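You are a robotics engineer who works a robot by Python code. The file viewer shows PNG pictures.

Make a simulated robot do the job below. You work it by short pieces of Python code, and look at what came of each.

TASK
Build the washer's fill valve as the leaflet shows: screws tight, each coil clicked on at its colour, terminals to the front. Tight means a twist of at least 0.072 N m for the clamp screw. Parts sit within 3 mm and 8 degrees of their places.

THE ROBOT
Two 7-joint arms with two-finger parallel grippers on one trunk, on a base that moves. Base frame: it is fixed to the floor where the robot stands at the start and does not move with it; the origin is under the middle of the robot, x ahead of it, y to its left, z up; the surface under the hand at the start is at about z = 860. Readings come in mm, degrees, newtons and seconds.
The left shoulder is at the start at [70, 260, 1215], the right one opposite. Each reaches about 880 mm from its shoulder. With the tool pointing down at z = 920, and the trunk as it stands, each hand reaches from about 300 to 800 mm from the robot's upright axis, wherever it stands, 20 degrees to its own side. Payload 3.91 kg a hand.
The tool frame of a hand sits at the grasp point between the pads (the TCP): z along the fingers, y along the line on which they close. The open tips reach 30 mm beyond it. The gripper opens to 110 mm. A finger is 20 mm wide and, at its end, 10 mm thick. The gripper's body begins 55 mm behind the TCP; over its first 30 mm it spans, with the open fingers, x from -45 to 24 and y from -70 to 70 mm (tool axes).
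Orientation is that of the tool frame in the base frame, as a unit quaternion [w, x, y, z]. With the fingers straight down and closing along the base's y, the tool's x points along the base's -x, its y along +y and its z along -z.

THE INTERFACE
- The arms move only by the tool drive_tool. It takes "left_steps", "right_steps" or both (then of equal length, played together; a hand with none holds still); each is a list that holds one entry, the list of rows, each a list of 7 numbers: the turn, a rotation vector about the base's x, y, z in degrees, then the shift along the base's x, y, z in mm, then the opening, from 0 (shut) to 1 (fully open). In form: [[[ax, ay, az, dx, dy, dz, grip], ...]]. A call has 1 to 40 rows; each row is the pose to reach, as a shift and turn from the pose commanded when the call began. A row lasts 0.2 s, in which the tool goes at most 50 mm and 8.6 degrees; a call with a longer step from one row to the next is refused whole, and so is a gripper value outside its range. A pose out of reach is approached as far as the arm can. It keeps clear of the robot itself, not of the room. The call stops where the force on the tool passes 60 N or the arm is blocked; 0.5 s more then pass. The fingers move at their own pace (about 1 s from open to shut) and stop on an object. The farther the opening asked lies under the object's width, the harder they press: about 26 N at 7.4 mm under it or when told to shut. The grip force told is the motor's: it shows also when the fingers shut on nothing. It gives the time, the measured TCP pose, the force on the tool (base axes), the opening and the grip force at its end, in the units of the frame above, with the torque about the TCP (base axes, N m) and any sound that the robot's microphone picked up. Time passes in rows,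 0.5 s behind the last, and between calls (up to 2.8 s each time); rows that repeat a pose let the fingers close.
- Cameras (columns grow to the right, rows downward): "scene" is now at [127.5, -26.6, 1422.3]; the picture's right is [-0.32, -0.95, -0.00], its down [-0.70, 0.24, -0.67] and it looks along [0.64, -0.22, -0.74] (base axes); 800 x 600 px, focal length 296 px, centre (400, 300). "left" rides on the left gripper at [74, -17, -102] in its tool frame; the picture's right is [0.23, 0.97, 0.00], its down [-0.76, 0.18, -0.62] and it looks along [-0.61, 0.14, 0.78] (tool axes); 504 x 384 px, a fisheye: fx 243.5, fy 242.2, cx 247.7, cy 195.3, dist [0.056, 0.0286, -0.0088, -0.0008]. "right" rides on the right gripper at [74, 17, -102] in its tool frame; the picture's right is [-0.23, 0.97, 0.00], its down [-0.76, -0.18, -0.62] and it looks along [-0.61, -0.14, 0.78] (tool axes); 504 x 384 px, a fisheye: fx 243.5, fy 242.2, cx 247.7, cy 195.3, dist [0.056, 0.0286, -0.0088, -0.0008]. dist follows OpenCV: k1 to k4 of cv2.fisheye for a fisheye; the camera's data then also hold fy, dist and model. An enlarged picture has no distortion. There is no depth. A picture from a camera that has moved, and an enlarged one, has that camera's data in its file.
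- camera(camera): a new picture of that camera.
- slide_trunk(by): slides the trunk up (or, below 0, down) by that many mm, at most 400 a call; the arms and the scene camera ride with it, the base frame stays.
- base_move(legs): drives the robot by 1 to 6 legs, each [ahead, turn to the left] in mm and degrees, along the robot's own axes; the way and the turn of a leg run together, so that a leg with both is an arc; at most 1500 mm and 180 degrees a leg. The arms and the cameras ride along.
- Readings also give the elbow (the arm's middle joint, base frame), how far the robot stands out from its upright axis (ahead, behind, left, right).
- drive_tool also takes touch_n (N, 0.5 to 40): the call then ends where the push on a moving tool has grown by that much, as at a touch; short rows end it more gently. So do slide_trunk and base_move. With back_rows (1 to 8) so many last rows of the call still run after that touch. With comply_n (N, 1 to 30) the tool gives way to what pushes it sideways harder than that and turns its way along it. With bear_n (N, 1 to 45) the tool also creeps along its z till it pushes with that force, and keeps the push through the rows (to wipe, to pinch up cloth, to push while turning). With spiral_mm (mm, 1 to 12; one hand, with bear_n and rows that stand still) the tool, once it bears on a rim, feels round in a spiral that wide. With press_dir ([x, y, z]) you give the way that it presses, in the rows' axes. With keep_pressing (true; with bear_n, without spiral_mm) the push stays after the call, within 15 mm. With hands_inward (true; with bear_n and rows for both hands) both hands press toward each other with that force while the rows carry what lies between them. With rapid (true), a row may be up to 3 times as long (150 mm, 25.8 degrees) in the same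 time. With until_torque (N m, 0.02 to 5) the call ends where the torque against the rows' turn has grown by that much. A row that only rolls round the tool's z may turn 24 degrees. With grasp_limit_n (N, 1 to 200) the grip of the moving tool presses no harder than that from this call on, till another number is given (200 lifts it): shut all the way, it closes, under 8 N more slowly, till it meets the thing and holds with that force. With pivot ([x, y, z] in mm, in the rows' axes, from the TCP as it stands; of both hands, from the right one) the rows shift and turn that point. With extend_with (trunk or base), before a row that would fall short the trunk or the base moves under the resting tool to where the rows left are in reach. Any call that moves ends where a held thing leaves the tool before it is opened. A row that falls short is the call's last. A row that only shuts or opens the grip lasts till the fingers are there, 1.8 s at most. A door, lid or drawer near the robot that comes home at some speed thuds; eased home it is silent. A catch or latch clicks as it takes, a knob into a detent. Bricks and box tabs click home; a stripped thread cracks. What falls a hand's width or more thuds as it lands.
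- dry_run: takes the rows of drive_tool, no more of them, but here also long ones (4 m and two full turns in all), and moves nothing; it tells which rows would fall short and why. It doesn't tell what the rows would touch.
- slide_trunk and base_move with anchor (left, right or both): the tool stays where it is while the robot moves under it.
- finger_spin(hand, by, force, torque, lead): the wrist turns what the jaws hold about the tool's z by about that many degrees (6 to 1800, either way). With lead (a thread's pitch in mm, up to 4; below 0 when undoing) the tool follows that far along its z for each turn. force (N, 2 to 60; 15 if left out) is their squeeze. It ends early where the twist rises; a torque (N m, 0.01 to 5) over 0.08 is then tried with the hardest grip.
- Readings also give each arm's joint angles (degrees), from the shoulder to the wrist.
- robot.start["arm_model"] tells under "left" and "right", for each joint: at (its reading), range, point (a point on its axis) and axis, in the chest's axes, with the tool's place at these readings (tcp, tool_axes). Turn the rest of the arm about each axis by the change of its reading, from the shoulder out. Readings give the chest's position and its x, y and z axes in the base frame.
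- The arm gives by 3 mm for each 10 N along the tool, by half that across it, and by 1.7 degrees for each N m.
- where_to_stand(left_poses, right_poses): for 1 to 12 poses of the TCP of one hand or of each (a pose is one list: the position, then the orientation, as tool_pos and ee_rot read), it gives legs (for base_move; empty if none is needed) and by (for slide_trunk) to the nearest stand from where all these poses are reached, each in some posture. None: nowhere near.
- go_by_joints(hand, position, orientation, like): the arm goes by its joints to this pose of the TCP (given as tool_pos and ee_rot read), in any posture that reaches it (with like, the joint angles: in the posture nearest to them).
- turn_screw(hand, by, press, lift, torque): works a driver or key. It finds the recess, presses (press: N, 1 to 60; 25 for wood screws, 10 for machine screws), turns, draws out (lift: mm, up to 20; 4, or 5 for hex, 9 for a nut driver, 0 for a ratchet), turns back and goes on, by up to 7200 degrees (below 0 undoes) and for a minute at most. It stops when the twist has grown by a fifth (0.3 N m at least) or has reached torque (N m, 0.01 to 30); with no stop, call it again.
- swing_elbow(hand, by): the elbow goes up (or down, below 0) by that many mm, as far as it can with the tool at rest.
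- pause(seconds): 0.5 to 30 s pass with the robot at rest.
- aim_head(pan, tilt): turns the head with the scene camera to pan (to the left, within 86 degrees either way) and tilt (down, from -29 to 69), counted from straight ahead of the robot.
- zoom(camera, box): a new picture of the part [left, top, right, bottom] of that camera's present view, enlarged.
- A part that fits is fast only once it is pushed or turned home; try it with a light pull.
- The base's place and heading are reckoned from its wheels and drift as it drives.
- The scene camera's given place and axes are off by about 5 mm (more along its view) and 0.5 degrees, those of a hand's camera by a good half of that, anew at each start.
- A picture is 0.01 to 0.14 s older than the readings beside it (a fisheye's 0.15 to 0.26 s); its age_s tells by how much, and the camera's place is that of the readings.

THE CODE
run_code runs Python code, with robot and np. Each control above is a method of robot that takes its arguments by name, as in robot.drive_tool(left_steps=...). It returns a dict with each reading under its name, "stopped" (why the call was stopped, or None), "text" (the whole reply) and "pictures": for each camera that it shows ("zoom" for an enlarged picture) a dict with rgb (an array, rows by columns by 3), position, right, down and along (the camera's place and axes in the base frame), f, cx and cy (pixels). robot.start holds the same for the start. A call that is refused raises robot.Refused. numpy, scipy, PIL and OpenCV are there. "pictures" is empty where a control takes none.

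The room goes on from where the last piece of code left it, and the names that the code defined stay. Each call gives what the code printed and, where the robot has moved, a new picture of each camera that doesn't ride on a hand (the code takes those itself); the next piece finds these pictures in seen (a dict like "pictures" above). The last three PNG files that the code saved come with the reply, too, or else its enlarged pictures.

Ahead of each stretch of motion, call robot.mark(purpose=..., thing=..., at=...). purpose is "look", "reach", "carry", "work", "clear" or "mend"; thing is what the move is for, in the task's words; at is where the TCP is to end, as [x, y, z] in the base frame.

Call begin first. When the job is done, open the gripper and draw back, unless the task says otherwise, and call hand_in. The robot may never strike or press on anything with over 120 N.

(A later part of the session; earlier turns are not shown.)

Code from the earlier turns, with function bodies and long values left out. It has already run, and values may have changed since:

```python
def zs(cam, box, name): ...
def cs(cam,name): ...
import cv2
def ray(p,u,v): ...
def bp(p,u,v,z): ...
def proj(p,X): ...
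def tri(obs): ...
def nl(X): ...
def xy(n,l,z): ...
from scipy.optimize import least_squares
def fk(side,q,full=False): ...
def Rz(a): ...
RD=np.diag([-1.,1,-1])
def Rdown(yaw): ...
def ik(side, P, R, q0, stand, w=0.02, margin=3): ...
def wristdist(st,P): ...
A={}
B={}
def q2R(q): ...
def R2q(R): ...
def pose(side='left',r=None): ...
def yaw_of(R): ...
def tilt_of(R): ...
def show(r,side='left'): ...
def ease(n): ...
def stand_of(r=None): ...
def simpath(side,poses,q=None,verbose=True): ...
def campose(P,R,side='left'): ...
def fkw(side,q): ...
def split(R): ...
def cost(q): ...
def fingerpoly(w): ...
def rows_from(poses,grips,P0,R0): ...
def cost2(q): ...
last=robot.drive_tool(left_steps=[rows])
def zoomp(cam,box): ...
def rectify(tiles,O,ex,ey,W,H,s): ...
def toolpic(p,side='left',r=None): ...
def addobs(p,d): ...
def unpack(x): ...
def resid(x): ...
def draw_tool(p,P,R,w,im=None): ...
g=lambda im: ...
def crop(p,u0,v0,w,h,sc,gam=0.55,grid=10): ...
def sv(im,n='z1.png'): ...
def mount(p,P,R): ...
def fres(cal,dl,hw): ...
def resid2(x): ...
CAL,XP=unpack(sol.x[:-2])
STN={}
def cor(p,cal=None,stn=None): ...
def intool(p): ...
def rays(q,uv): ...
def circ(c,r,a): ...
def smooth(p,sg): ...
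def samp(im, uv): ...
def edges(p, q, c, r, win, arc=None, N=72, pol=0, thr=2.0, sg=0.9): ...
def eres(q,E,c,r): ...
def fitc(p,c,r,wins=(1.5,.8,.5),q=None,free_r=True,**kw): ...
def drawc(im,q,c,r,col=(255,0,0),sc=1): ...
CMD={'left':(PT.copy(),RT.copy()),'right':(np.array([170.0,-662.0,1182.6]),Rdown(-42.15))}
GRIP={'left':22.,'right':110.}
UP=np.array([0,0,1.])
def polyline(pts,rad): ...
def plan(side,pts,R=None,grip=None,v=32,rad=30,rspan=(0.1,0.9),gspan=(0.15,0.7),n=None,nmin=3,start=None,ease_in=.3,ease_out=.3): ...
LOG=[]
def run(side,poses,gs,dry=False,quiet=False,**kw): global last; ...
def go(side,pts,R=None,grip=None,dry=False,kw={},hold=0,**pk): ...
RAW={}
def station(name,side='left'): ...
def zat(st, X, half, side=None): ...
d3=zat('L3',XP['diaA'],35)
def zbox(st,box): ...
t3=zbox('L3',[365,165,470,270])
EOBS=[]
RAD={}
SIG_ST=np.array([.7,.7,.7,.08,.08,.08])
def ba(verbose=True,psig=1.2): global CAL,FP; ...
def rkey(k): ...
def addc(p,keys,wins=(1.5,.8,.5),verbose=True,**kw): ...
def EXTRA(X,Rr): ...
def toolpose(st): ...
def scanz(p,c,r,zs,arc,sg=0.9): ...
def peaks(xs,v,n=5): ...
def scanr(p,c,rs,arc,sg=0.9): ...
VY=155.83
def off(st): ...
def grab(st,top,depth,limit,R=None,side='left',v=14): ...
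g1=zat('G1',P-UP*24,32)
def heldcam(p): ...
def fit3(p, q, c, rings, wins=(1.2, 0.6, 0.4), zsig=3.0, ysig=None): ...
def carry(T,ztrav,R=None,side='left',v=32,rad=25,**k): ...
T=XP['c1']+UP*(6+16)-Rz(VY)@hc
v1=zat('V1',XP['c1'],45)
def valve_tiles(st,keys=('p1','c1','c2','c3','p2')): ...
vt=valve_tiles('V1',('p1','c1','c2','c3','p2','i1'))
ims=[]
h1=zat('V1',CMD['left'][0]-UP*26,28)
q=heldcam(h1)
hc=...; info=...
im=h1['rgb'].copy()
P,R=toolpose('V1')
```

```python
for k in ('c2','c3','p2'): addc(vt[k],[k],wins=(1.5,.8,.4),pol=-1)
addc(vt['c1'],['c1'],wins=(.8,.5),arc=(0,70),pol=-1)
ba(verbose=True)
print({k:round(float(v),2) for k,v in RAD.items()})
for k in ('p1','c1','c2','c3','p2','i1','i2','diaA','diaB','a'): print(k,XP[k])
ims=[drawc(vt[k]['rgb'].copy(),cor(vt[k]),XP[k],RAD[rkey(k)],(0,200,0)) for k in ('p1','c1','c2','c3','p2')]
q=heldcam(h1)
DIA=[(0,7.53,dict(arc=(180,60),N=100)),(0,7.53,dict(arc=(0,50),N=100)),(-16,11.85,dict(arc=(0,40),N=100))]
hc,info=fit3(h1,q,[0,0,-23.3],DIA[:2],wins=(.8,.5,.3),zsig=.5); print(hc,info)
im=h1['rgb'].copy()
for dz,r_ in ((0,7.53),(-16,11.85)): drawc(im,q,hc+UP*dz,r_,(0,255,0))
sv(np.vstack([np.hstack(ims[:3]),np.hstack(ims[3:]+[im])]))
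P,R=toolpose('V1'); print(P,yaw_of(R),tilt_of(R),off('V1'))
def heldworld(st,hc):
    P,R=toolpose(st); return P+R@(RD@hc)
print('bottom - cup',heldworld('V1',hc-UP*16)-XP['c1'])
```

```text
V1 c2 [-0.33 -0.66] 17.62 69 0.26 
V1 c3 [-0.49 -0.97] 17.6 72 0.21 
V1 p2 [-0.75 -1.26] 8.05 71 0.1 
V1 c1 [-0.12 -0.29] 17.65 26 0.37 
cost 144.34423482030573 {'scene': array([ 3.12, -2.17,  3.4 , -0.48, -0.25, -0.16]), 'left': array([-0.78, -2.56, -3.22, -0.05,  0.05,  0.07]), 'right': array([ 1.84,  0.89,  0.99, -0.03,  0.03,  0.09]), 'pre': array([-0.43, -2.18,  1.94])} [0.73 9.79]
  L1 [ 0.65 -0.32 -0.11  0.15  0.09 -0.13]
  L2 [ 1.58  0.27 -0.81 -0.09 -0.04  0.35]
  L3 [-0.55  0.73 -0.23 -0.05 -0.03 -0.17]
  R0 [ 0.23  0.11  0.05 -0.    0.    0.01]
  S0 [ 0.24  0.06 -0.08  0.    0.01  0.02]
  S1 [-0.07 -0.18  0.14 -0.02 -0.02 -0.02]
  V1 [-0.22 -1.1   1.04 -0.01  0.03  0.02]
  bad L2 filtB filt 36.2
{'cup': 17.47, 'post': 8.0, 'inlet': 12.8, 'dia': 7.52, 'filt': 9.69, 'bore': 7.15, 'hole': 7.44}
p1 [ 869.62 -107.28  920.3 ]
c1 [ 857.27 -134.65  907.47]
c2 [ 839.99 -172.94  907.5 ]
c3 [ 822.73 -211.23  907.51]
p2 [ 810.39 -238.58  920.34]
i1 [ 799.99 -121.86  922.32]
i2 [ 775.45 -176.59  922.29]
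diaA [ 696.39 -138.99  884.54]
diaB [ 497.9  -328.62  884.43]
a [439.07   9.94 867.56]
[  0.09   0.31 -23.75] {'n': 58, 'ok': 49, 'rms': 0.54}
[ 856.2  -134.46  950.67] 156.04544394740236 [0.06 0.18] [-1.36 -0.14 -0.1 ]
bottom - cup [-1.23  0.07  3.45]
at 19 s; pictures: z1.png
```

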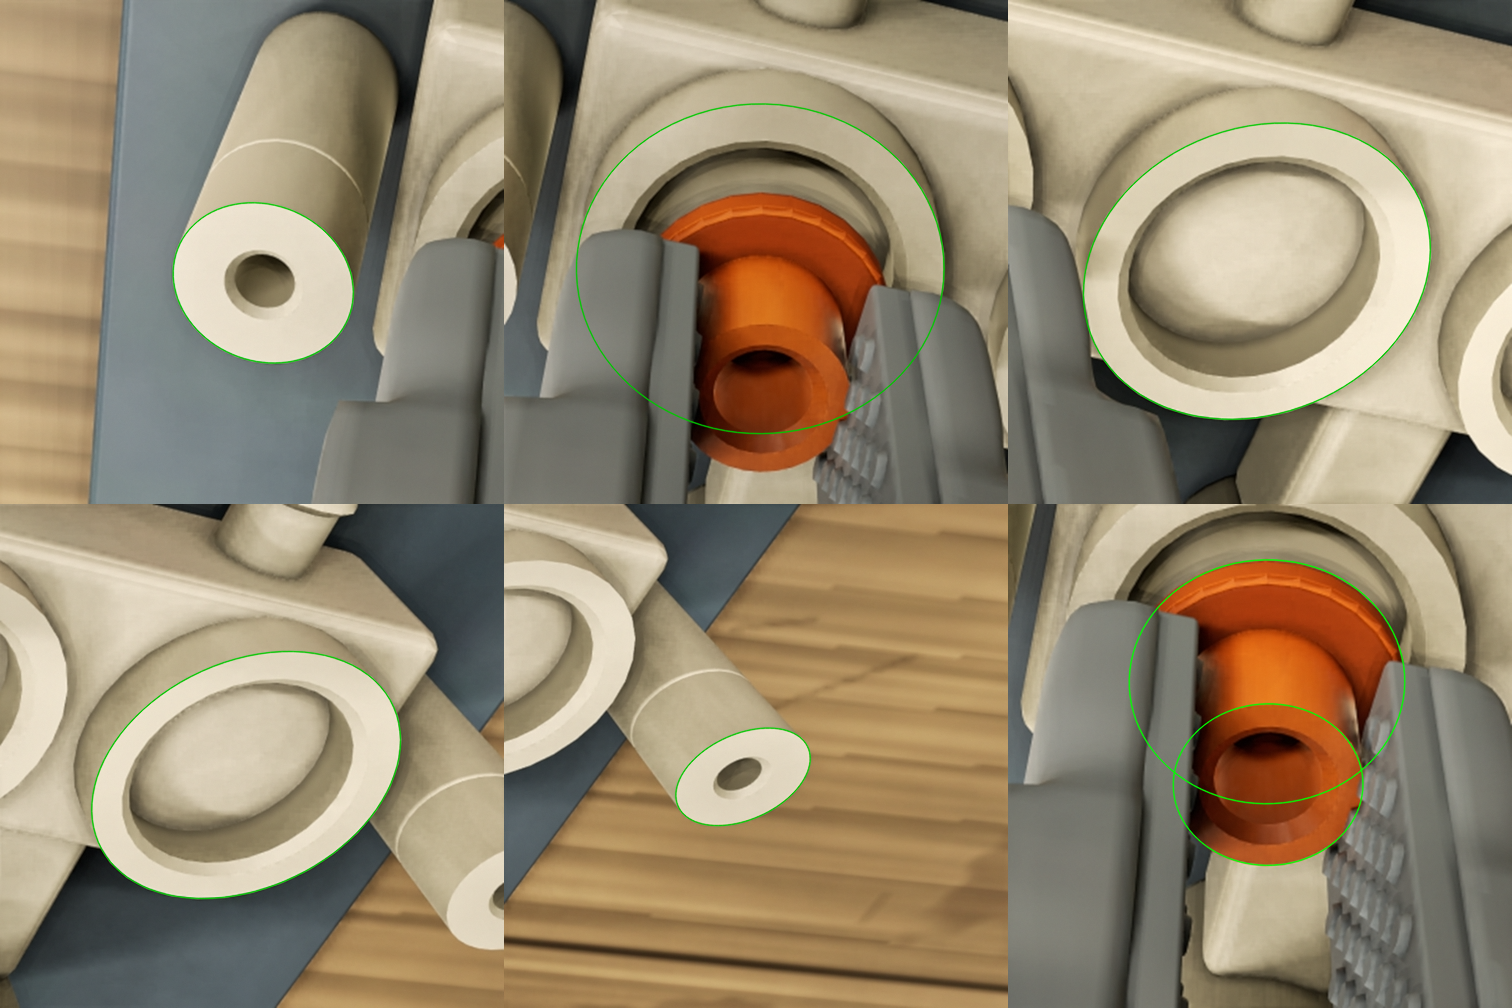

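```python
def put(delta,down,side='left',v=5,touch=4,pre=2.0,hold=2,**kw):
    # delta: xy correction, made within the first `pre` mm of the descent
    P0=CMD[side][0]; d=np.r_[delta[:2],0]
    poses,gs=plan(side,[P0+d-UP*pre,P0+d-UP*down],v=v,rad=1,nmin=4,ease_in=.35,ease_out=.45)
    poses+=[poses[-1]]*hold; gs+=[gs[-1]]*hold
    if touch: kw['touch_n']=touch
    return run(side,poses,gs,**kw)
hc,info=fit3(h1,q,[0,0,-22.9],DIA[:2],wins=(.8,.5,.3),zsig=.02); print(hc,info)
e=heldworld('V1',hc-UP*16)-XP['c1']; print(e)
put(-e,e[2]+8+0.6,v=4)
def locate(st,keys,wins=(2.5,1.2,.6,.35),tiles=None,verbose=True,polmap={}):
    # pose of this station from known circles
    tiles=tiles or {k:zat(st,XP[k],34) for k in keys}; STN[st]=np.zeros(6)
    for w in wins:
        Es={k:edges(tiles[k],cor(tiles[k]),XP[k],RAD[rkey(k)],w,pol=polmap.get(k,-1 if len(k)==2 else 0)) for k in keys}
        def f(x):
            return np.r_[np.concatenate([eres(cor(tiles[k],stn={st:x}),Es[k],XP[k],RAD[rkey(k)]) for k in keys if len(Es[k])]),x/SIG_ST*.6]
        s=least_squares(f,STN[st],loss='cauchy',f_scale=max(.5,w*2)); STN[st]=s.x
    fr={k:(len(Es[k]),round(float(np.mean(abs(eres(cor(tiles[k]),Es[k],XP[k],RAD[rkey(k)]))<.8)),2) if len(Es[k]) else 0) for k in keys}
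    P,R=toolpose(st)
    if verbose: print(st,'stn',STN[st],fr,'off',off(st),'yaw %.2f'%yaw_of(R),'tilt',tilt_of(R))
    return tiles
station('V2'); vt=locate('V2',('p1','c2','c3','p2'))
print('bottom - cup',heldworld('V2',hc-UP*16)-XP['c1'])
sv(zat('V2',XP['c1'],40)['rgb'])
```

```text
[ -0.47   0.15 -22.9 ] {'n': 58, 'ok': 40, 'rms': 0.64}
[-0.65 -0.02  4.3 ]
t 20.6 stopped None | P [ 859.6 -134.1  938.3] nl [859.3 135.8 938.3] yaw 156.2 tilt [0.16 0.2 ] | F [-0.2, -0.8, 0.2] T [0.0, 0.0, -0.02] open 13.8 gf 13.2
   q [100.6, 32.1, -127.1, 54.0, -69.0, 25.2, -48.1] elbow [ 642.  229. 1263.] chest z 1217.8
   >> left joints allow a turn about the tool's z of: [130.0, -230.0]
   cmd [ 858.21 -134.3   937.87] meas-cmd [1.39 0.2  0.43]
V2 stn [ 0.49  0.2  -1.41 -0.08 -0.05 -0.03] {'p1': (71, 0.97), 'c2': (61, 0.98), 'c3': (72, 0.99), 'p2': (72, 0.99)} off [-0.75 -0.55  0.64] yaw 156.07 tilt [0.06 0.21]
bottom - cup [ 0.6  -0.39 -7.86]
at 21 s; pictures: scene, z1.png
```

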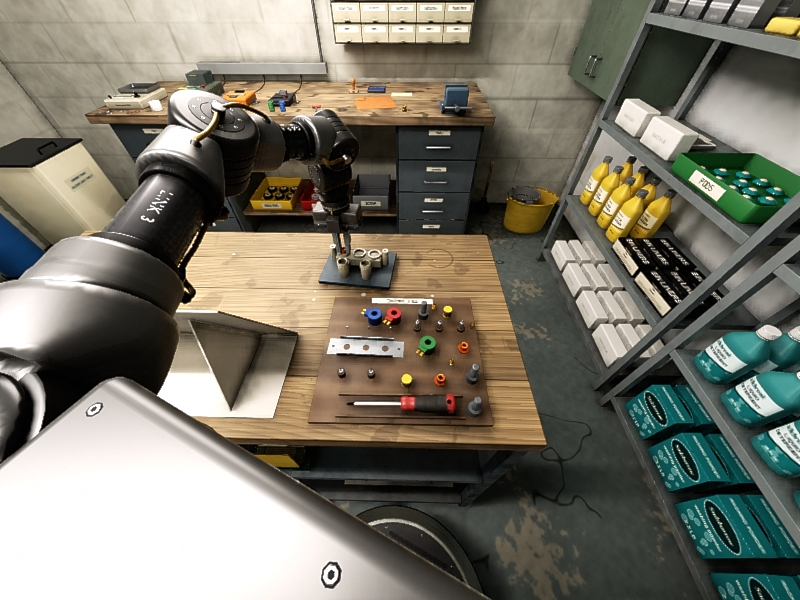

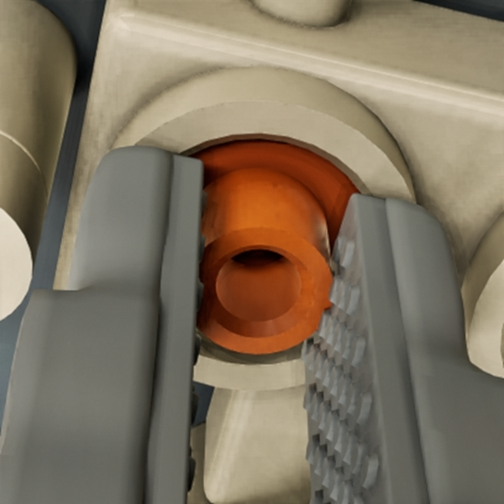

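```python
def leave(T,ztrav,open1,open2=None,R=None,side='left',v=34,rad=25,dry=False,**k):
    P0,R0=CMD[side]; T=np.array(T,float); g=GRIP[side]; GRIP[side]=open1
    k.setdefault('gspan',(.3,.75)); k.setdefault('rspan',(.2,.85))
    poses,gs=plan(side,[np.r_[P0[:2],max(ztrav,P0[2])],np.r_[T[:2],max(ztrav,T[2])],T],R,grip=open2 or open1,v=v,rad=rad,**k)
    GRIP[side]=g
    return run(side,[(P0,R0)]+poses,[open1]+gs,dry=dry)
def prior(st):
    raw=RAW[st]; STN[st]=np.zeros(6); Pc=toolpose(st)[0]
    Pm=(Pc+raw['tool'][0]+2*raw['cmd'][0])/4; q=cor(raw); M=np.stack([q['right'],q['down'],q['along']],1)
    STN[st][:3]=M.T@(Pm-Pc)
def findtop(st,k,r,half=32,wins=(2,1,.5),**kw):
    p=zat(st,XP[k],half); f=fitc(p,XP[k],r,wins=wins,free_r=False,**kw)
    print(k,'moved',f['c']-XP[k],f['n'],round(f['frac'],2),round(f['rms'],2))
    im=drawc(p['rgb'].copy(),cor(p),f['c'],r,(0,255,0)); return f['c'],im
robot.mark(purpose="reach", thing="second diaphragm", at=(XP['diaB']+UP*24).round().tolist())
leave(XP['diaB']+UP*(30+14),975,20,23)
station('P2'); prior('P2'); c,im=findtop('P2','diaB',7.52); sv(im)
```

```text
t 25.4 stopped None | P [ 498.8 -327.5  929.6] nl [ 575.2 -158.8  929.6] yaw 156.1 tilt [-0.06  0.25] | F [0.4, 0.4, 0.1] T [0.0, 0.0, 0.01] open 23.0 gf 0.1
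   q [101.6, 5.8, -113.1, 96.1, -67.2, 9.4, 17.9] elbow [ 608.   56. 1277.] chest z 1214.8
   >> left joints allow a turn about the tool's z of: [200.0, -160.0]
   cmd [ 497.9  -328.62  928.43] meas-cmd [0.9  1.12 1.17]
diaB moved [-0.54  0.37  0.  ] 12 0.41 0.48
at 25 s; pictures: scene, z1.png
```

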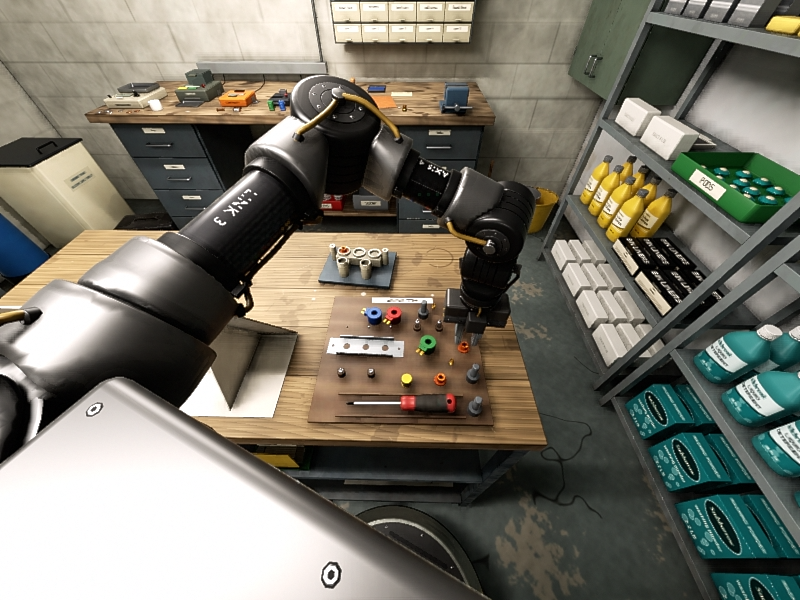

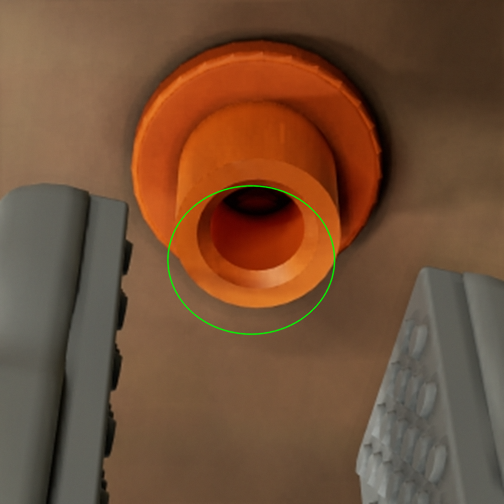

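```python
def gradim(p):
    if '_g' not in p:
        im=smooth(p,1.2); p['_g']=(np.gradient(im,axis=1),np.gradient(im,axis=0))
    return p['_g']
def ringpts(q,c,rings):
    P=[];N=[]
    for dz,r,kw in rings:
        a=np.arange(40)*2*np.pi/40
        if kw.get('arc'):
            arc=kw['arc']; d=q['position']-c; a=np.arctan2(d[1],d[0])+np.radians(arc[0]+np.linspace(-arc[1],arc[1],max(5,int(arc[1]/4.5))))
        X=circ(c+UP*dz,r,a); tg=proj(q,circ(c+UP*dz,r,a+1e-3))-proj(q,X); nr=np.stack([tg[:,1],-tg[:,0]],1); P.append(X); N.append(nr/np.linalg.norm(nr,axis=1)[:,None])
    return np.vstack(P),np.vstack(N)
def coarse(p,q,c,rings,span=4,step=.2):
    c=np.array(c,float); X,N=ringpts(q,c,rings); gx,gy=gradim(p); g=np.arange(-span,span+.01,step)
    D=np.array([[a,b,0] for a in g for b in g]); uv=proj(q,(X[None]+D[:,None]).reshape(-1,3)).reshape(len(D),len(X),2)
    G=np.linalg.norm(samp(gx,uv)*N[None,:,0:1]+samp(gy,uv)*N[None,:,1:2],axis=2)
    sc=np.sqrt(np.minimum(G,12)).mean(1); return c+D[sc.argmax()]
def drawr(p,q,c,rings,im=None):
    im=p['rgb'].copy() if im is None else im
    for u,v in proj(q,ringpts(q,np.array(c),rings)[0]): cv2.circle(im,(int((u-.5)*16),int((v-.5)*16)),14,(0,255,0),-1,cv2.LINE_AA,4)
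    return im
def match(p,c,rings,q=None,span=4,zsig=.02,wins=(.5,.3),name=''):
    q=q or cor(p); c1=coarse(p,q,c,rings,span); c2,info=fit3(p,q,c1,rings,wins=wins,zsig=zsig)
    print(name,c2,'d',c2-c,info); return c2,drawr(p,q,c2,rings)
DIA=[(0,7.52,{}),(0,5.48,{}),(-16,11.85,dict(arc=(0,60)))]
p=zat('P2',XP['diaB'],32)
c,im=match(p,XP['diaB'],DIA,name='fixed z'); c2,im2=match(p,XP['diaB'],DIA,zsig=5,name='free z')
print(match(d3,XP['diaA'],DIA,zsig=5,name='A')[0]); print(off('P2'),tilt_of(toolpose('P2')[1]))
sv(np.hstack([im,im2]))
```

```text
fixed z [ 499.93 -329.28  884.43] d [ 2.03 -0.65 -0.01] {'n': 150, 'ok': 96, 'rms': 0.78}
free z [ 498.83 -329.12  882.38] d [ 0.93 -0.5  -2.05] {'n': 162, 'ok': 137, 'rms': 0.46}
A [ 696.31 -138.97  884.38] d [-0.08  0.03 -0.16] {'n': 164, 'ok': 143, 'rms': 0.42}
[ 696.31 -138.97  884.38]
[0.43 0.31 0.49] [-0.03  0.26]
at 25 s; pictures: z1.png
```

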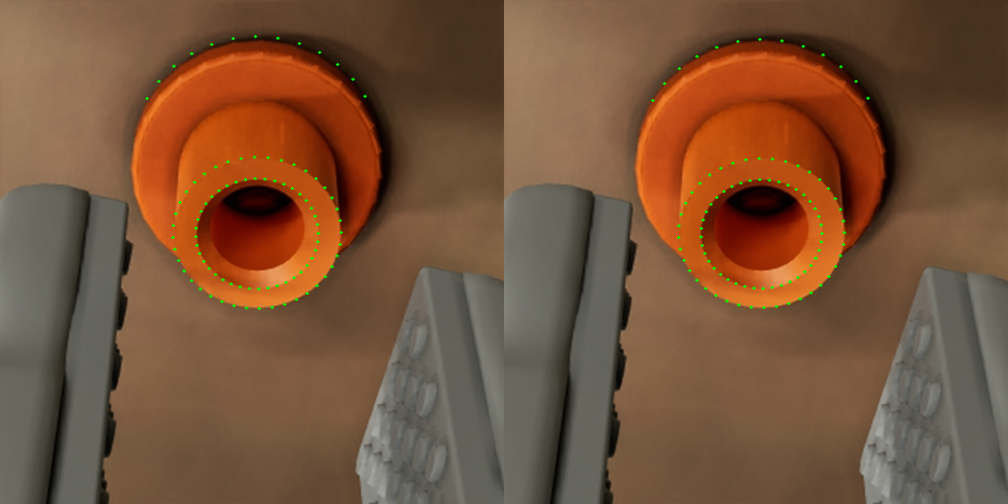

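```python
grab('P2',c2,6,14)
assert 12<last['left_opening']<16
robot.mark(purpose="carry", thing="second diaphragm into the right cup", at=(XP['c3']+UP*32).round().tolist())
OFFV=np.array([-1.0,-.4,.3])
carry(XP['c3']+UP*(5+16+24)-OFFV,985)
station('V3'); prior('V3'); vt=locate('V3',('p1','c2','p2'))
h=zat('V3',CMD['left'][0]-UP*28,28); q=heldcam(h)
DIAH=[(0,7.52,dict(arc=(180,60))),(0,7.52,dict(arc=(0,55))),(0,5.48,{}),(-16,11.85,dict(arc=(0,40)))]
hc,im=match(h,np.array([0,0,-24.]),DIAH,q=q,span=2.5,zsig=1,name='held')
e=heldworld('V3',hc-UP*16)-XP['c3']; print(e)
sv(np.hstack([im]+[drawc(vt[k]['rgb'].copy(),cor(vt[k]),XP[k],RAD[rkey(k)],(0,200,0)) for k in vt]))
```

```text
t 27.4 stopped None | P [ 498.5 -329.4  906.2] nl [ 575.5 -160.7  906.2] yaw 156.0 tilt [-0.05 -0.22] | F [0.5, -0.5, -0.4] T [-0.03, 0.02, -0.01] open 14.4 gf 14.0
   q [99.1, 5.6, -114.1, 94.9, -66.0, 7.1, 17.0] elbow [ 612.   53. 1262.] chest z 1214.8
   >> left joints allow a turn about the tool's z of: [200.0, -160.0]
   cmd [ 498.4  -329.43  905.9 ] meas-cmd [0.1  0.03 0.3 ]
t 31.7 stopped None | P [ 823.1 -210.8  951.9] nl [848.1  51.6 951.9] yaw 156.1 tilt [0.14 0.09] | F [0.1, -0.5, -0.4] T [0.02, -0.01, -0.05] open 14.3 gf 14.4
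   q [102.6, 22.7, -130.5, 53.8, -66.9, 29.7, -38.8] elbow [ 638.  171. 1274.] chest z 1214.8
   >> left joints allow a turn about the tool's z of: [140.0, -220.0]
   cmd [ 823.73 -210.83  952.21] meas-cmd [-0.63  0.03 -0.31]
V3 stn [-0.37  1.36 -0.46  0.01  0.06 -0.02] {'p1': (72, 1.0), 'c2': (72, 1.0), 'p2': (60, 0.87)} off [-2.17  0.08  2.41] yaw 155.99 tilt [0.16 0.08]
held [  0.31   0.23 -22.88] d [0.31 0.23 1.12] {'n': 125, 'ok': 103, 'rms': 0.55}
[-1.43  0.45  8.23]
at 32 s; pictures: scene
```

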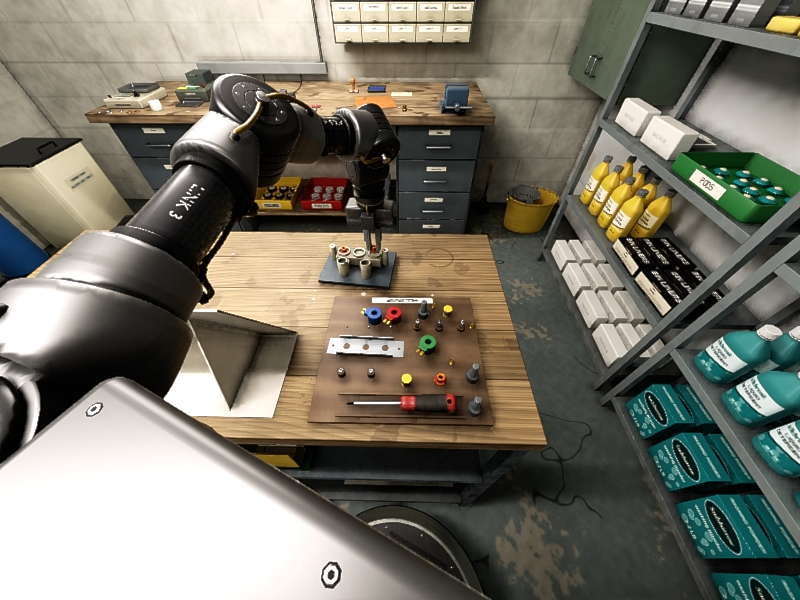

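```python
v3=zat('V3',XP['c3'],40)
CUPF=[(0,17.47,dict(arc=(0,75))),(-1.2,12.6,dict(arc=(0,55)))]
c,im2=match(v3,XP['c3'],CUPF,span=1.5,zsig=3,name='cup')
for k in vt:
    print(k,match(vt[k],XP[k],[(0,RAD[rkey(k)],dict(pol=-1))],span=.4,zsig=3)[0]-XP[k])
ims=[im,drawc(im2,cor(v3),XP['c3'],17.47,(255,0,0))]+[drawc(vt[k]['rgb'].copy(),cor(vt[k]),XP[k],RAD[rkey(k)],(0,200,0)) for k in vt]
def sheet(ims,n='z1.png',cols=3):
    ims=list(ims); h=max(i.shape[0] for i in ims); w=max(i.shape[1] for i in ims); cols=min(cols,len(ims))
    rows=-(-len(ims)//cols); o=np.zeros((rows*h,cols*w,3),np.uint8)
    for i,m in enumerate(ims): o[i//cols*h:i//cols*h+m.shape[0],i%cols*w:i%cols*w+m.shape[1]]=m
    sv(o,n)
sheet(ims)
```

```text
cup [ 822.39 -211.15  906.33] d [-0.34  0.09 -1.17] {'n': 52, 'ok': 45, 'rms': 0.67}
 [ 869.56 -107.05  920.03] d [-0.05  0.23 -0.26] {'n': 72, 'ok': 72, 'rms': 0.12}
p1 [-0.05  0.23 -0.26]
 [ 840.02 -172.99  907.62] d [ 0.04 -0.04  0.11] {'n': 72, 'ok': 72, 'rms': 0.26}
c2 [ 0.04 -0.04  0.11]
 [ 810.19 -238.62  920.04] d [-0.2  -0.04 -0.31] {'n': 59, 'ok': 53, 'rms': 0.39}
p2 [-0.2  -0.04 -0.31]
at 32 s; pictures: z1.png
```

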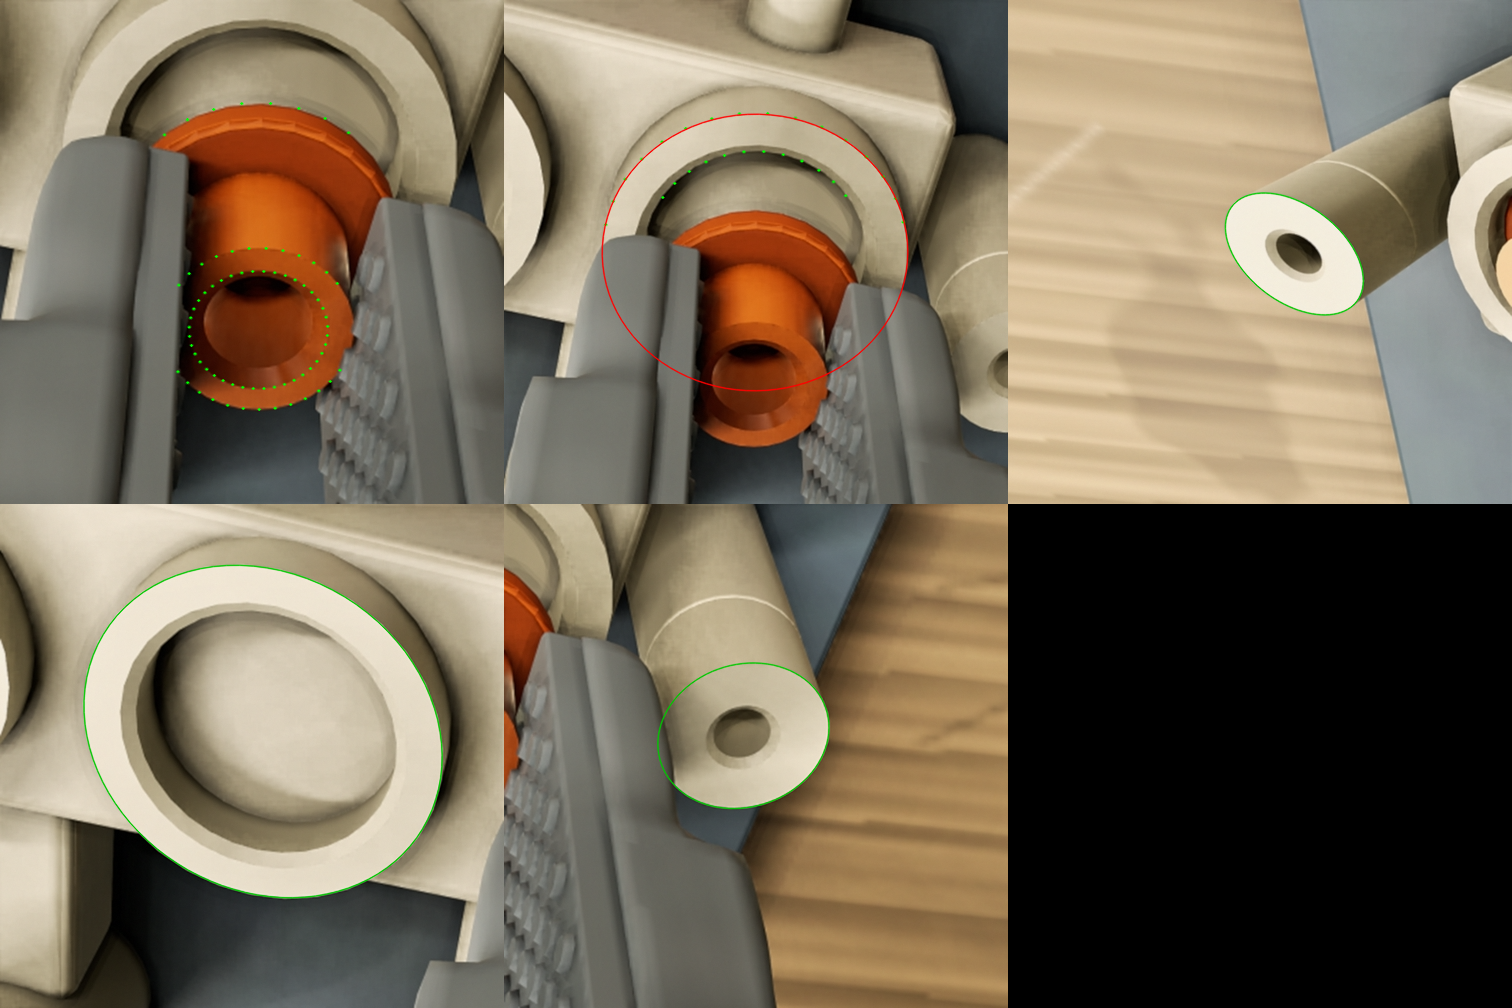

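```python
put(-e,e[2]+8+0.5,v=4.5,pre=4)
station('V4'); prior('V4'); vt=locate('V4',('p1','c2','p2'))
print('bottom - cup',heldworld('V4',hc-UP*16)-XP['c3'])
sv(zat('V4',XP['c3'],40)['rgb'])
```

```text
t 33.3 stopped stopped in row 6 (left hand): the force on the tool changed by as much as was asked; the commanded pose now lies on the row's line, as far along as the tool got | P [ 825.  -211.6  943.9] nl [850.1  51.5 943.9] yaw 156.1 tilt [0.14 0.09] | F [0.6, -0.3, -0.5] T [0.03, -0.06, -0.02] open 14.3 gf 13.8
   q [101.4, 22.3, -130.8, 52.5, -66.2, 29.8, -39.2] elbow [ 642.  166. 1266.] chest z 1214.8
   >> left joints allow a turn about the tool's z of: [140.0, -220.0] / stopped in row 6 (left hand): the force on the tool changed by as much as was asked; the commanded pose now lies on the row's line, as far along as the tool got
   cmd [ 825.  -211.6  943.9] meas-cmd [0. 0. 0.]
V4 stn [-0.39 -0.02  0.81 -0.04  0.06  0.05] {'p1': (72, 1.0), 'c2': (72, 0.99), 'p2': (44, 0.95)} off [-1.47 -0.01 -0.75] yaw 155.98 tilt [0.04 0.17]
bottom - cup [ 0.46 -0.34 -3.23]
at 33 s; pictures: scene, z1.png
```

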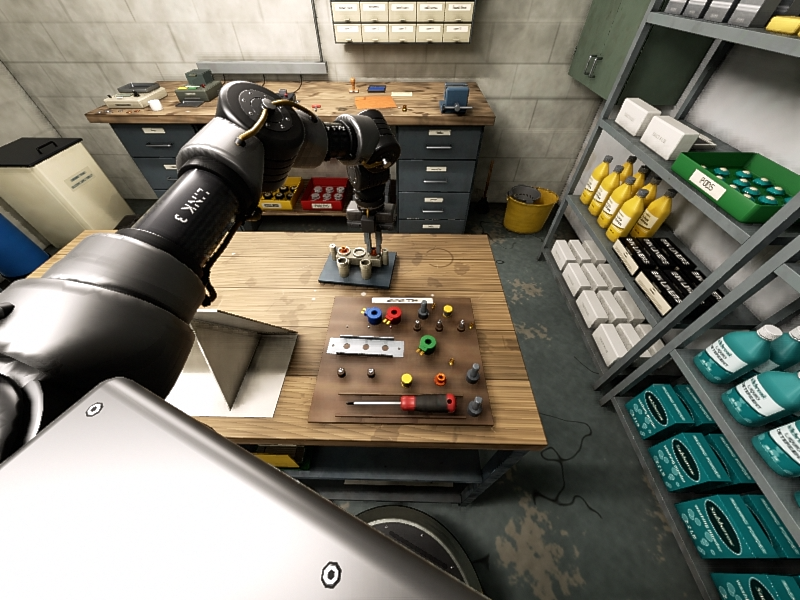

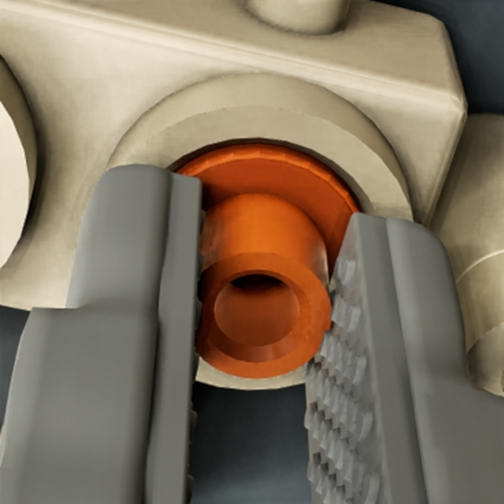

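```python
def fkr(r,side='left'):
    P,R=fk(side,np.array(r[side+'_joint angles'])); s_=stand_of(r); return Rz(-42.05)@P+np.array([87.0,-34.8,r['chest position'][2]])
for r in LOG: print(r['time'],r['left_tool_pos'],fkr(r),fkr(r)-r['left_tool_pos'])
for st in ('V1','V2','V3','V4'):
    s0=STN[st].copy(); Pv=toolpose(st)[0]; STN[st]=np.zeros(6); Pc=toolpose(st)[0]; STN[st]=s0; print(st,'vision',Pv,'camdata',Pc,'read',RAW[st]['tool'][0],'cmd',RAW[st]['cmd'][0])
put([-.4,.3],5.0,v=3,pre=1.5,touch=6)
station('V5'); prior('V5'); vt=locate('V5',('p1','c2','p2'))
print('bottom - cup',heldworld('V5',hc-UP*16)-XP['c3'])
sv(zat('V5',XP['c3'],40)['rgb'])
```

```text
13.8 [695.5, -137.8, 934.5] [ 694.45 -136.39  935.02] [-1.05  1.41  0.52]
16.0 [694.9, -139.2, 906.8] [ 695.11 -138.59  907.33] [0.21 0.61 0.53]
18.9 [856.5, -134.6, 950.4] [ 855.95 -133.81  950.8 ] [-0.55  0.79  0.4 ]
20.6 [859.6, -134.1, 938.3] [ 857.71 -133.57  938.66] [-1.89  0.53  0.36]
25.4 [498.8, -327.5, 929.6] [ 497.65 -328.08  928.41] [-1.15 -0.58 -1.19]
27.4 [498.5, -329.4, 906.2] [ 498.36 -328.97  906.22] [-0.14  0.43  0.02]
31.7 [823.1, -210.8, 951.9] [ 821.88 -210.45  952.48] [-1.22  0.35  0.58]
33.3 [825.0, -211.6, 943.9] [ 823.86 -210.56  942.7 ] [-1.14  1.04 -1.2 ]
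V1 vision [ 856.2  -134.46  950.67] camdata [ 855.99 -134.58  952.16] read [ 856.5 -134.6  950.4] cmd [ 857.56 -134.32  950.77]
V2 vision [ 857.46 -134.85  938.51] camdata [ 856.96 -134.37  937.17] read [ 859.6 -134.1  938.3] cmd [ 858.21 -134.3   937.87]
V3 vision [ 821.56 -210.75  954.61] camdata [ 822.27 -211.12  953.41] read [ 823.1 -210.8  951.9] cmd [ 823.73 -210.83  952.21]
V4 vision [ 823.53 -211.61  943.15] camdata [ 824.03 -211.97  943.74] read [ 825.  -211.6  943.9] cmd [ 825.  -211.6  943.9]
t 34.7 stopped None | P [ 824.2 -211.   937.7] nl [849.2  51.8 937.7] yaw 156.1 tilt [0.14 0.09] | F [-0.7, 0.5, 0.8] T [0.02, -0.02, 0.03] open 14.3 gf 14.1
   q [101.0, 22.5, -130.5, 52.7, -65.8, 29.3, -38.9] elbow [ 639.  169. 1262.] chest z 1214.8
   >> left joints allow a turn about the tool's z of: [140.0, -220.0]
   cmd [ 824.6 -211.3  938.9] meas-cmd [-0.4  0.3 -1.2]
V5 stn [ 1.05  0.33 -1.22  0.11 -0.05  0.01] {'p1': (72, 1.0), 'c2': (72, 0.97), 'p2': (45, 0.93)} off [-1.44 -0.33 -0.15] yaw 155.98 tilt [0.17 0.1 ]
bottom - cup [ 0.18 -0.42 -7.63]
at 35 s; pictures: scene, z1.png
```

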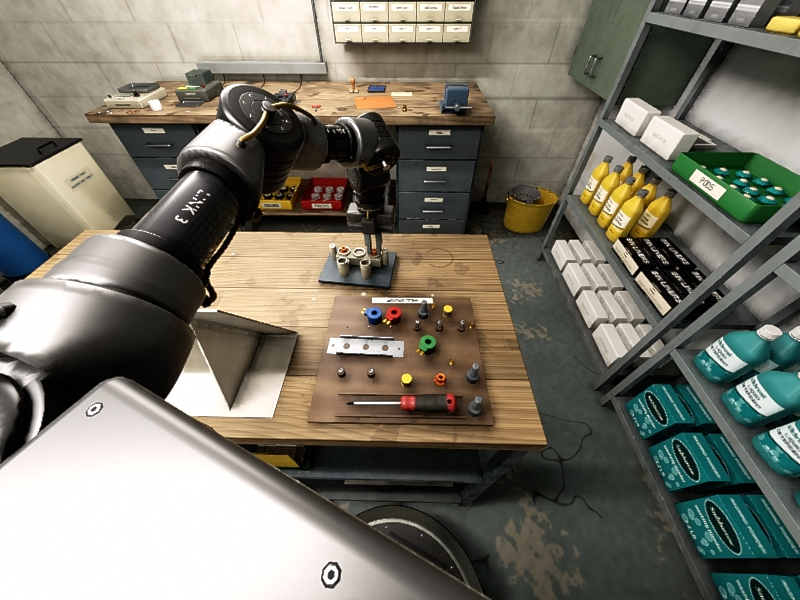

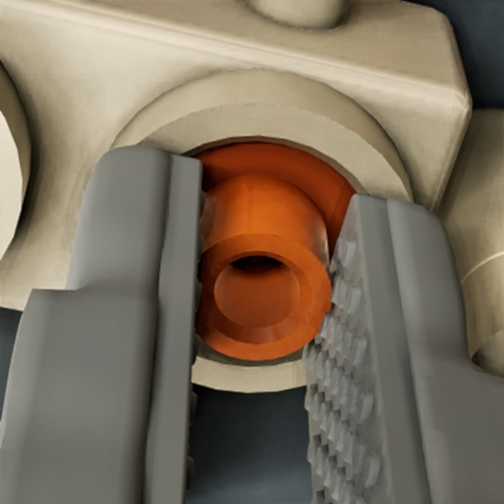

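```python
def leave(T,ztrav,open1,open2=None,R=None,side='left',v=36,rad=25,dry=False,hold=2,**k):
    P0,R0=CMD[side]; T=np.array(T,float); g=GRIP[side]; GRIP[side]=open1
    k.setdefault('gspan',(.3,.75)); k.setdefault('rspan',(.2,.85)); k.setdefault('ease_out',.4)
    poses,gs=plan(side,[np.r_[P0[:2],max(ztrav,P0[2])],np.r_[T[:2],max(ztrav,T[2])],T],R,grip=open2 or open1,v=v,rad=rad,**k)
    GRIP[side]=g
    return run(side,[(P0,R0)]+poses+[poses[-1]]*hold,[open1]+gs+[gs[-1]]*hold,dry=dry)
def carry(T,ztrav,R=None,side='left',v=36,rad=25,hold=2,**k):
    P0=CMD[side][0]; T=np.array(T,float); k.setdefault('ease_out',.4)
    return go(side,[np.r_[P0[:2],max(ztrav,P0[2])],np.r_[T[:2],max(ztrav,T[2])],T],R,v=v,rad=rad,hold=hold,**k)
robot.mark(purpose="reach", thing="third diaphragm", at=(XP['diaC']+UP*24).round().tolist())
leave(XP['diaC']+UP*(30+14),975,20,23)
station('P3'); prior('P3'); p=zat('P3',XP['diaC'],32)
c,im=match(p,XP['diaC'],DIA,zsig=3,name='diaC'); sv(im); print(off('P3'))
```

```text
t 39.5 stopped None | P [ 442.5 -253.6  927.8] nl [ 498.9 -105.8  927.8] yaw 155.6 tilt [-0.05 -0.22] | F [0.3, -0.4, -0.3] T [0.01, 0.01, 0.0] open 23.2 gf 0.1
   q [102.4, 8.9, -111.7, 119.1, -66.8, 1.3, 35.8] elbow [ 616.   79. 1283.] chest z 1214.9
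   >> left joints allow a turn about the tool's z of: [210.0, -130.0]
   cmd [ 442.89 -252.3   928.54] meas-cmd [-0.39 -1.3  -0.74]
diaC [ 443.01 -252.88  884.07] d [ 0.12 -0.59 -0.47] {'n': 164, 'ok': 142, 'rms': 0.46}
[-0.57 -0.47 -0.53]
at 40 s; pictures: scene, z1.png
```

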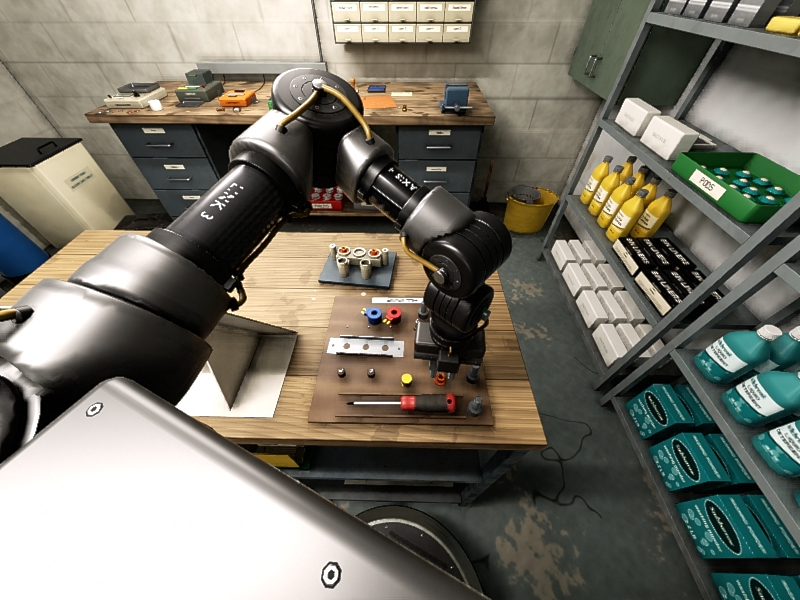

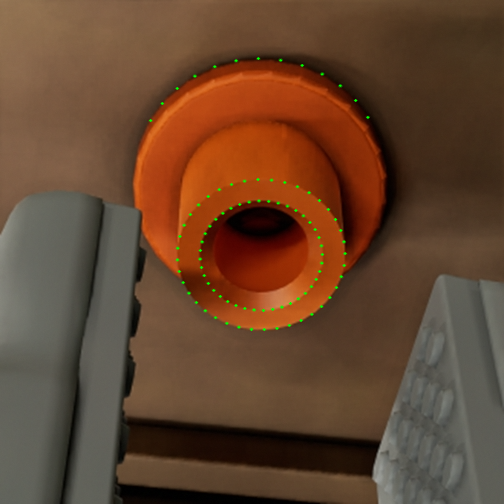

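```python
grab('P3',c,6.3,14)
assert 12<last['left_opening']<16
robot.mark(purpose="carry", thing="third diaphragm into the middle cup", at=(XP['c2']+UP*32).round().tolist())
OFFV=np.array([-1.2,-.35,.2])
carry(XP['c2']+UP*(5+16+23.7)-OFFV,990)
station('V6'); prior('V6'); vt=locate('V6',('p1','c1','c3','p2'))
h=zat('V6',CMD['left'][0]-UP*28,28); q=heldcam(h)
hc,im=match(h,np.array([0,0,-23.7]),DIAH,q=q,span=2.5,zsig=1,name='held')
e=heldworld('V6',hc-UP*16)-XP['c2']; print(e)
def vover(vt): return [drawc(vt[k]['rgb'].copy(),cor(vt[k]),XP[k],RAD[rkey(k)],(0,200,0)) for k in vt]
sheet([im]+vover(vt))
```

```text
t 41.3 stopped None | P [ 443.1 -252.8  908.6] nl [ 499.3 -104.8  908.6] yaw 155.8 tilt [ 0.09 -0.14] | F [0.1, -0.4, 0.2] T [0.01, 0.06, -0.02] open 14.3 gf 12.3
   q [100.1, 8.6, -113.0, 117.9, -66.4, -1.0, 34.8] elbow [ 620.   76. 1269.] chest z 1214.9
   >> left joints allow a turn about the tool's z of: [210.0, -140.0]
   cmd [ 443.58 -252.42  908.3 ] meas-cmd [-0.48 -0.38  0.3 ]
t 46.2 stopped None | P [ 839.6 -173.   951.7] nl [852.2  92.7 951.7] yaw 155.8 tilt [-0.05 -0.22] | F [0.0, -0.8, 0.0] T [-0.03, 0.0, 0.0] open 14.2 gf 12.3
   q [103.1, 27.3, -131.4, 55.5, -66.0, 29.2, -42.1] elbow [ 641.  200. 1276.] chest z 1217.0
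   >> left joints allow a turn about the tool's z of: [140.0, -220.0]
   cmd [ 841.19 -172.59  952.  ] meas-cmd [-1.59 -0.41 -0.3 ]
V6 stn [-0.72  0.71 -0.57 -0.04 -0.21 -0.07] {'p1': (72, 0.99), 'c1': (72, 0.97), 'c3': (65, 0.94), 'p2': (71, 0.99)} off [-0.97 -0.97  0.04] yaw 155.58 tilt [-0.11  0.02]
held [ -0.4    0.19 -24.24] d [-0.4   0.19 -0.54] {'n': 125, 'ok': 101, 'rms': 0.55}
[ 0.43 -0.94  4.29]
at 46 s; pictures: scene, z1.png
```

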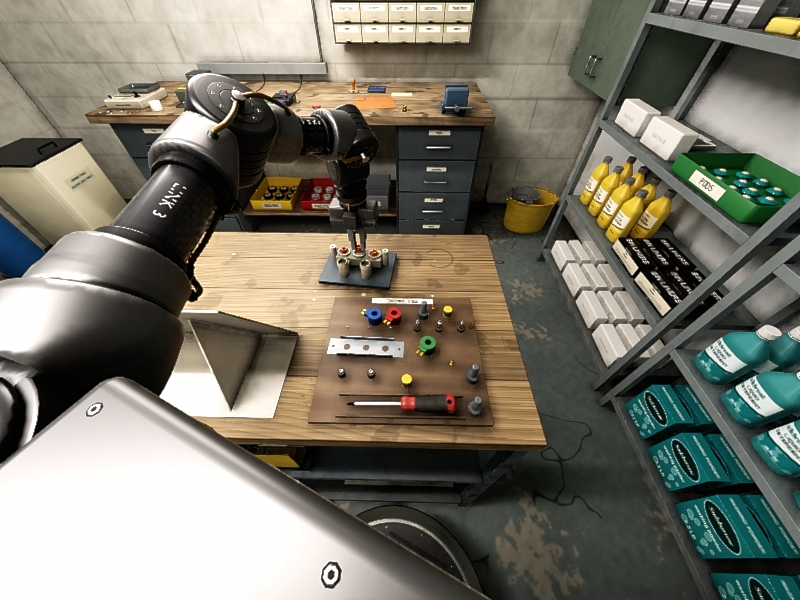

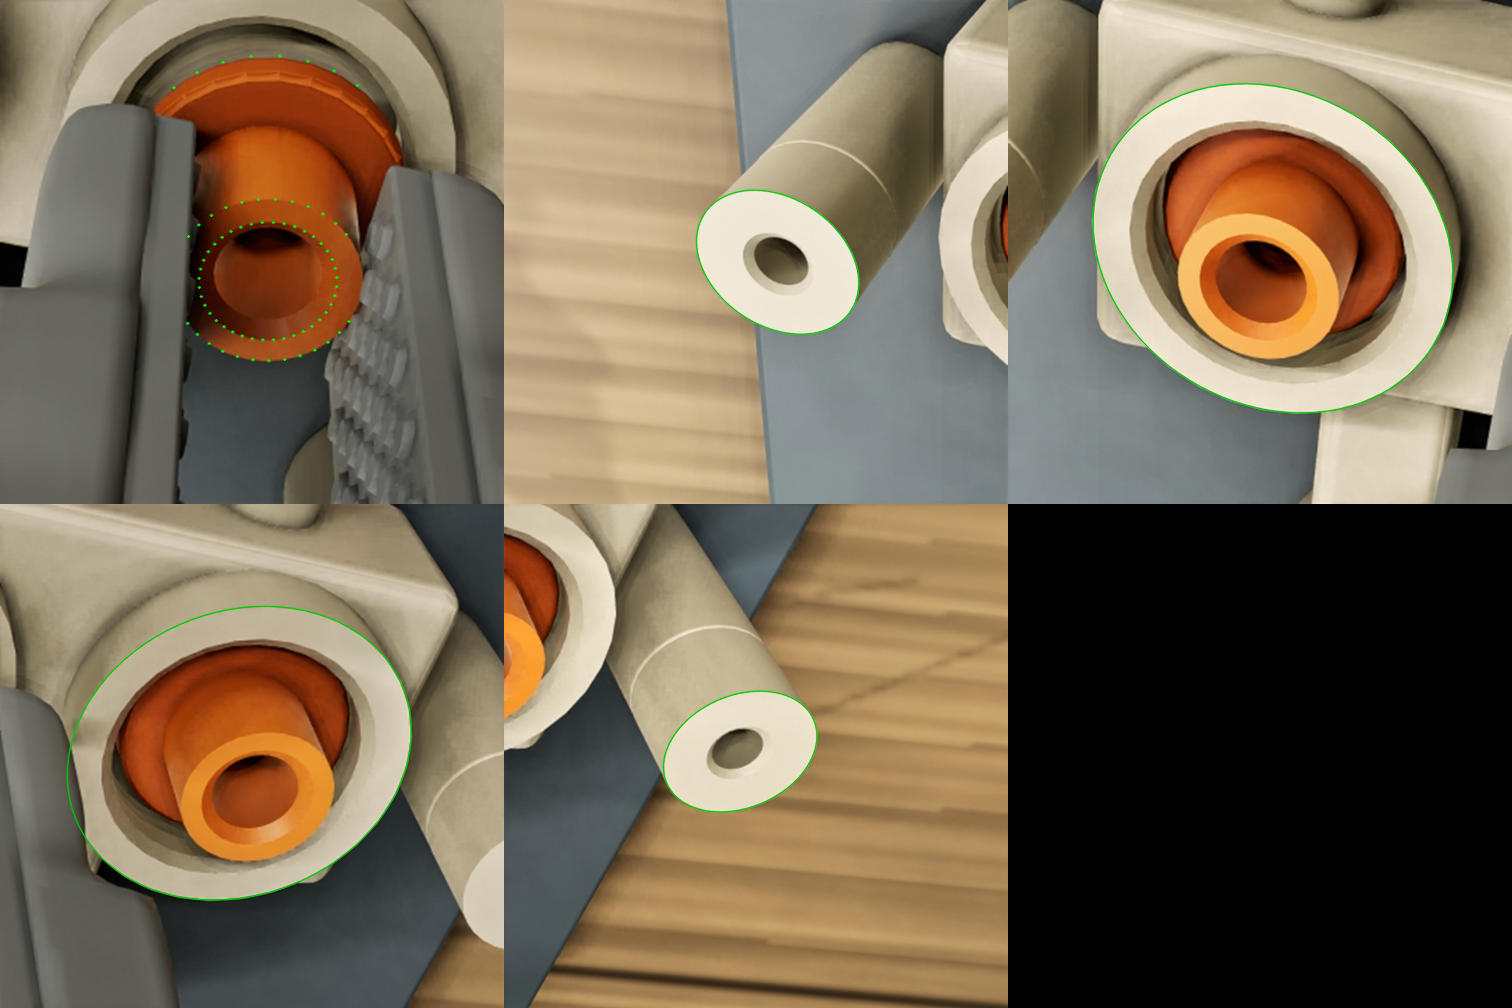

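```python
TOP=[(0,7.52,{}),(0,5.48,{})]
DI={}
for k in ('c1','c3'):
    DI[k],_=match(vt[k],XP[k]+UP*8,TOP,span=1.5,zsig=2,name=k); print(k,DI[k]-XP[k])
put(-e,e[2]+8+0.3,v=4,pre=2.5,touch=7)
station('V7'); prior('V7'); vt=locate('V7',('p1','c1','c3','p2'))
print('bottom - cup',heldworld('V7',hc-UP*16)-XP['c2'])
sv(zat('V7',XP['c2'],40)['rgb'])
# plungers and springs from stored views
for k,(u1,v1_),(u2,v2_) in (('plA',(222,246),(81,322)),('plB',(407,249),(238,333)),('plC',(591,251),(390,344))):
    X,res=tri([(cor(A['tr']),u1,v1_),(cor(t3),u2,v2_)]); XP[k]=X; print(k,X,nl(X),res)
sv(crop(B['tr'],0,0,800,600,2,gam=.8,grid=50),'z2.png')
```

```text
c1 [ 857.95 -134.89  915.1 ] d [ 0.69 -0.24 -0.37] {'n': 144, 'ok': 142, 'rms': 0.2}
c1 [ 0.69 -0.24  7.63]
c3 [ 822.95 -211.8   914.88] d [ 0.22 -0.57 -0.63] {'n': 135, 'ok': 133, 'rms': 0.24}
c3 [ 0.22 -0.57  7.37]
t 48.0 stopped None | P [ 840.9 -171.1  938.1] nl [852.9  94.9 938.1] yaw 155.8 tilt [ 0.09 -0.14] | F [-1.1, 0.0, -0.7] T [0.0, 0.02, 0.02] open 14.2 gf 12.2
   q [101.9, 27.6, -131.2, 55.5, -65.1, 28.4, -41.8] elbow [ 639.  204. 1268.] chest z 1217.0
   >> left joints allow a turn about the tool's z of: [140.0, -230.0]
   cmd [ 840.75 -171.65  939.41] meas-cmd [ 0.15  0.55 -1.31]
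V7 stn [-0.26 -0.43 -1.1  -0.    0.   -0.01] {'p1': (72, 0.99), 'c1': (71, 0.96), 'c3': (60, 0.95), 'p2': (72, 0.99)} off [-0.86 -0.85  0.23] yaw 155.63 tilt [-0.06 -0.13]
bottom - cup [ 0.15  0.01 -8.1 ]
plA [ 578.66 -249.9   900.81] [627.4  -60.5  900.81] [0.029144811407149744, 0.02914481140709192]
plB [ 563.35 -297.63  900.5 ] [ 627.46 -110.63  900.5 ] [0.11112169377392146, 0.11112169377416993]
plC [ 548.25 -345.08  900.44] [ 627.63 -160.41  900.44] [0.23916620586425377, 0.23916620586418375]
at 48 s; pictures: scene, z1.png, z2.png
```

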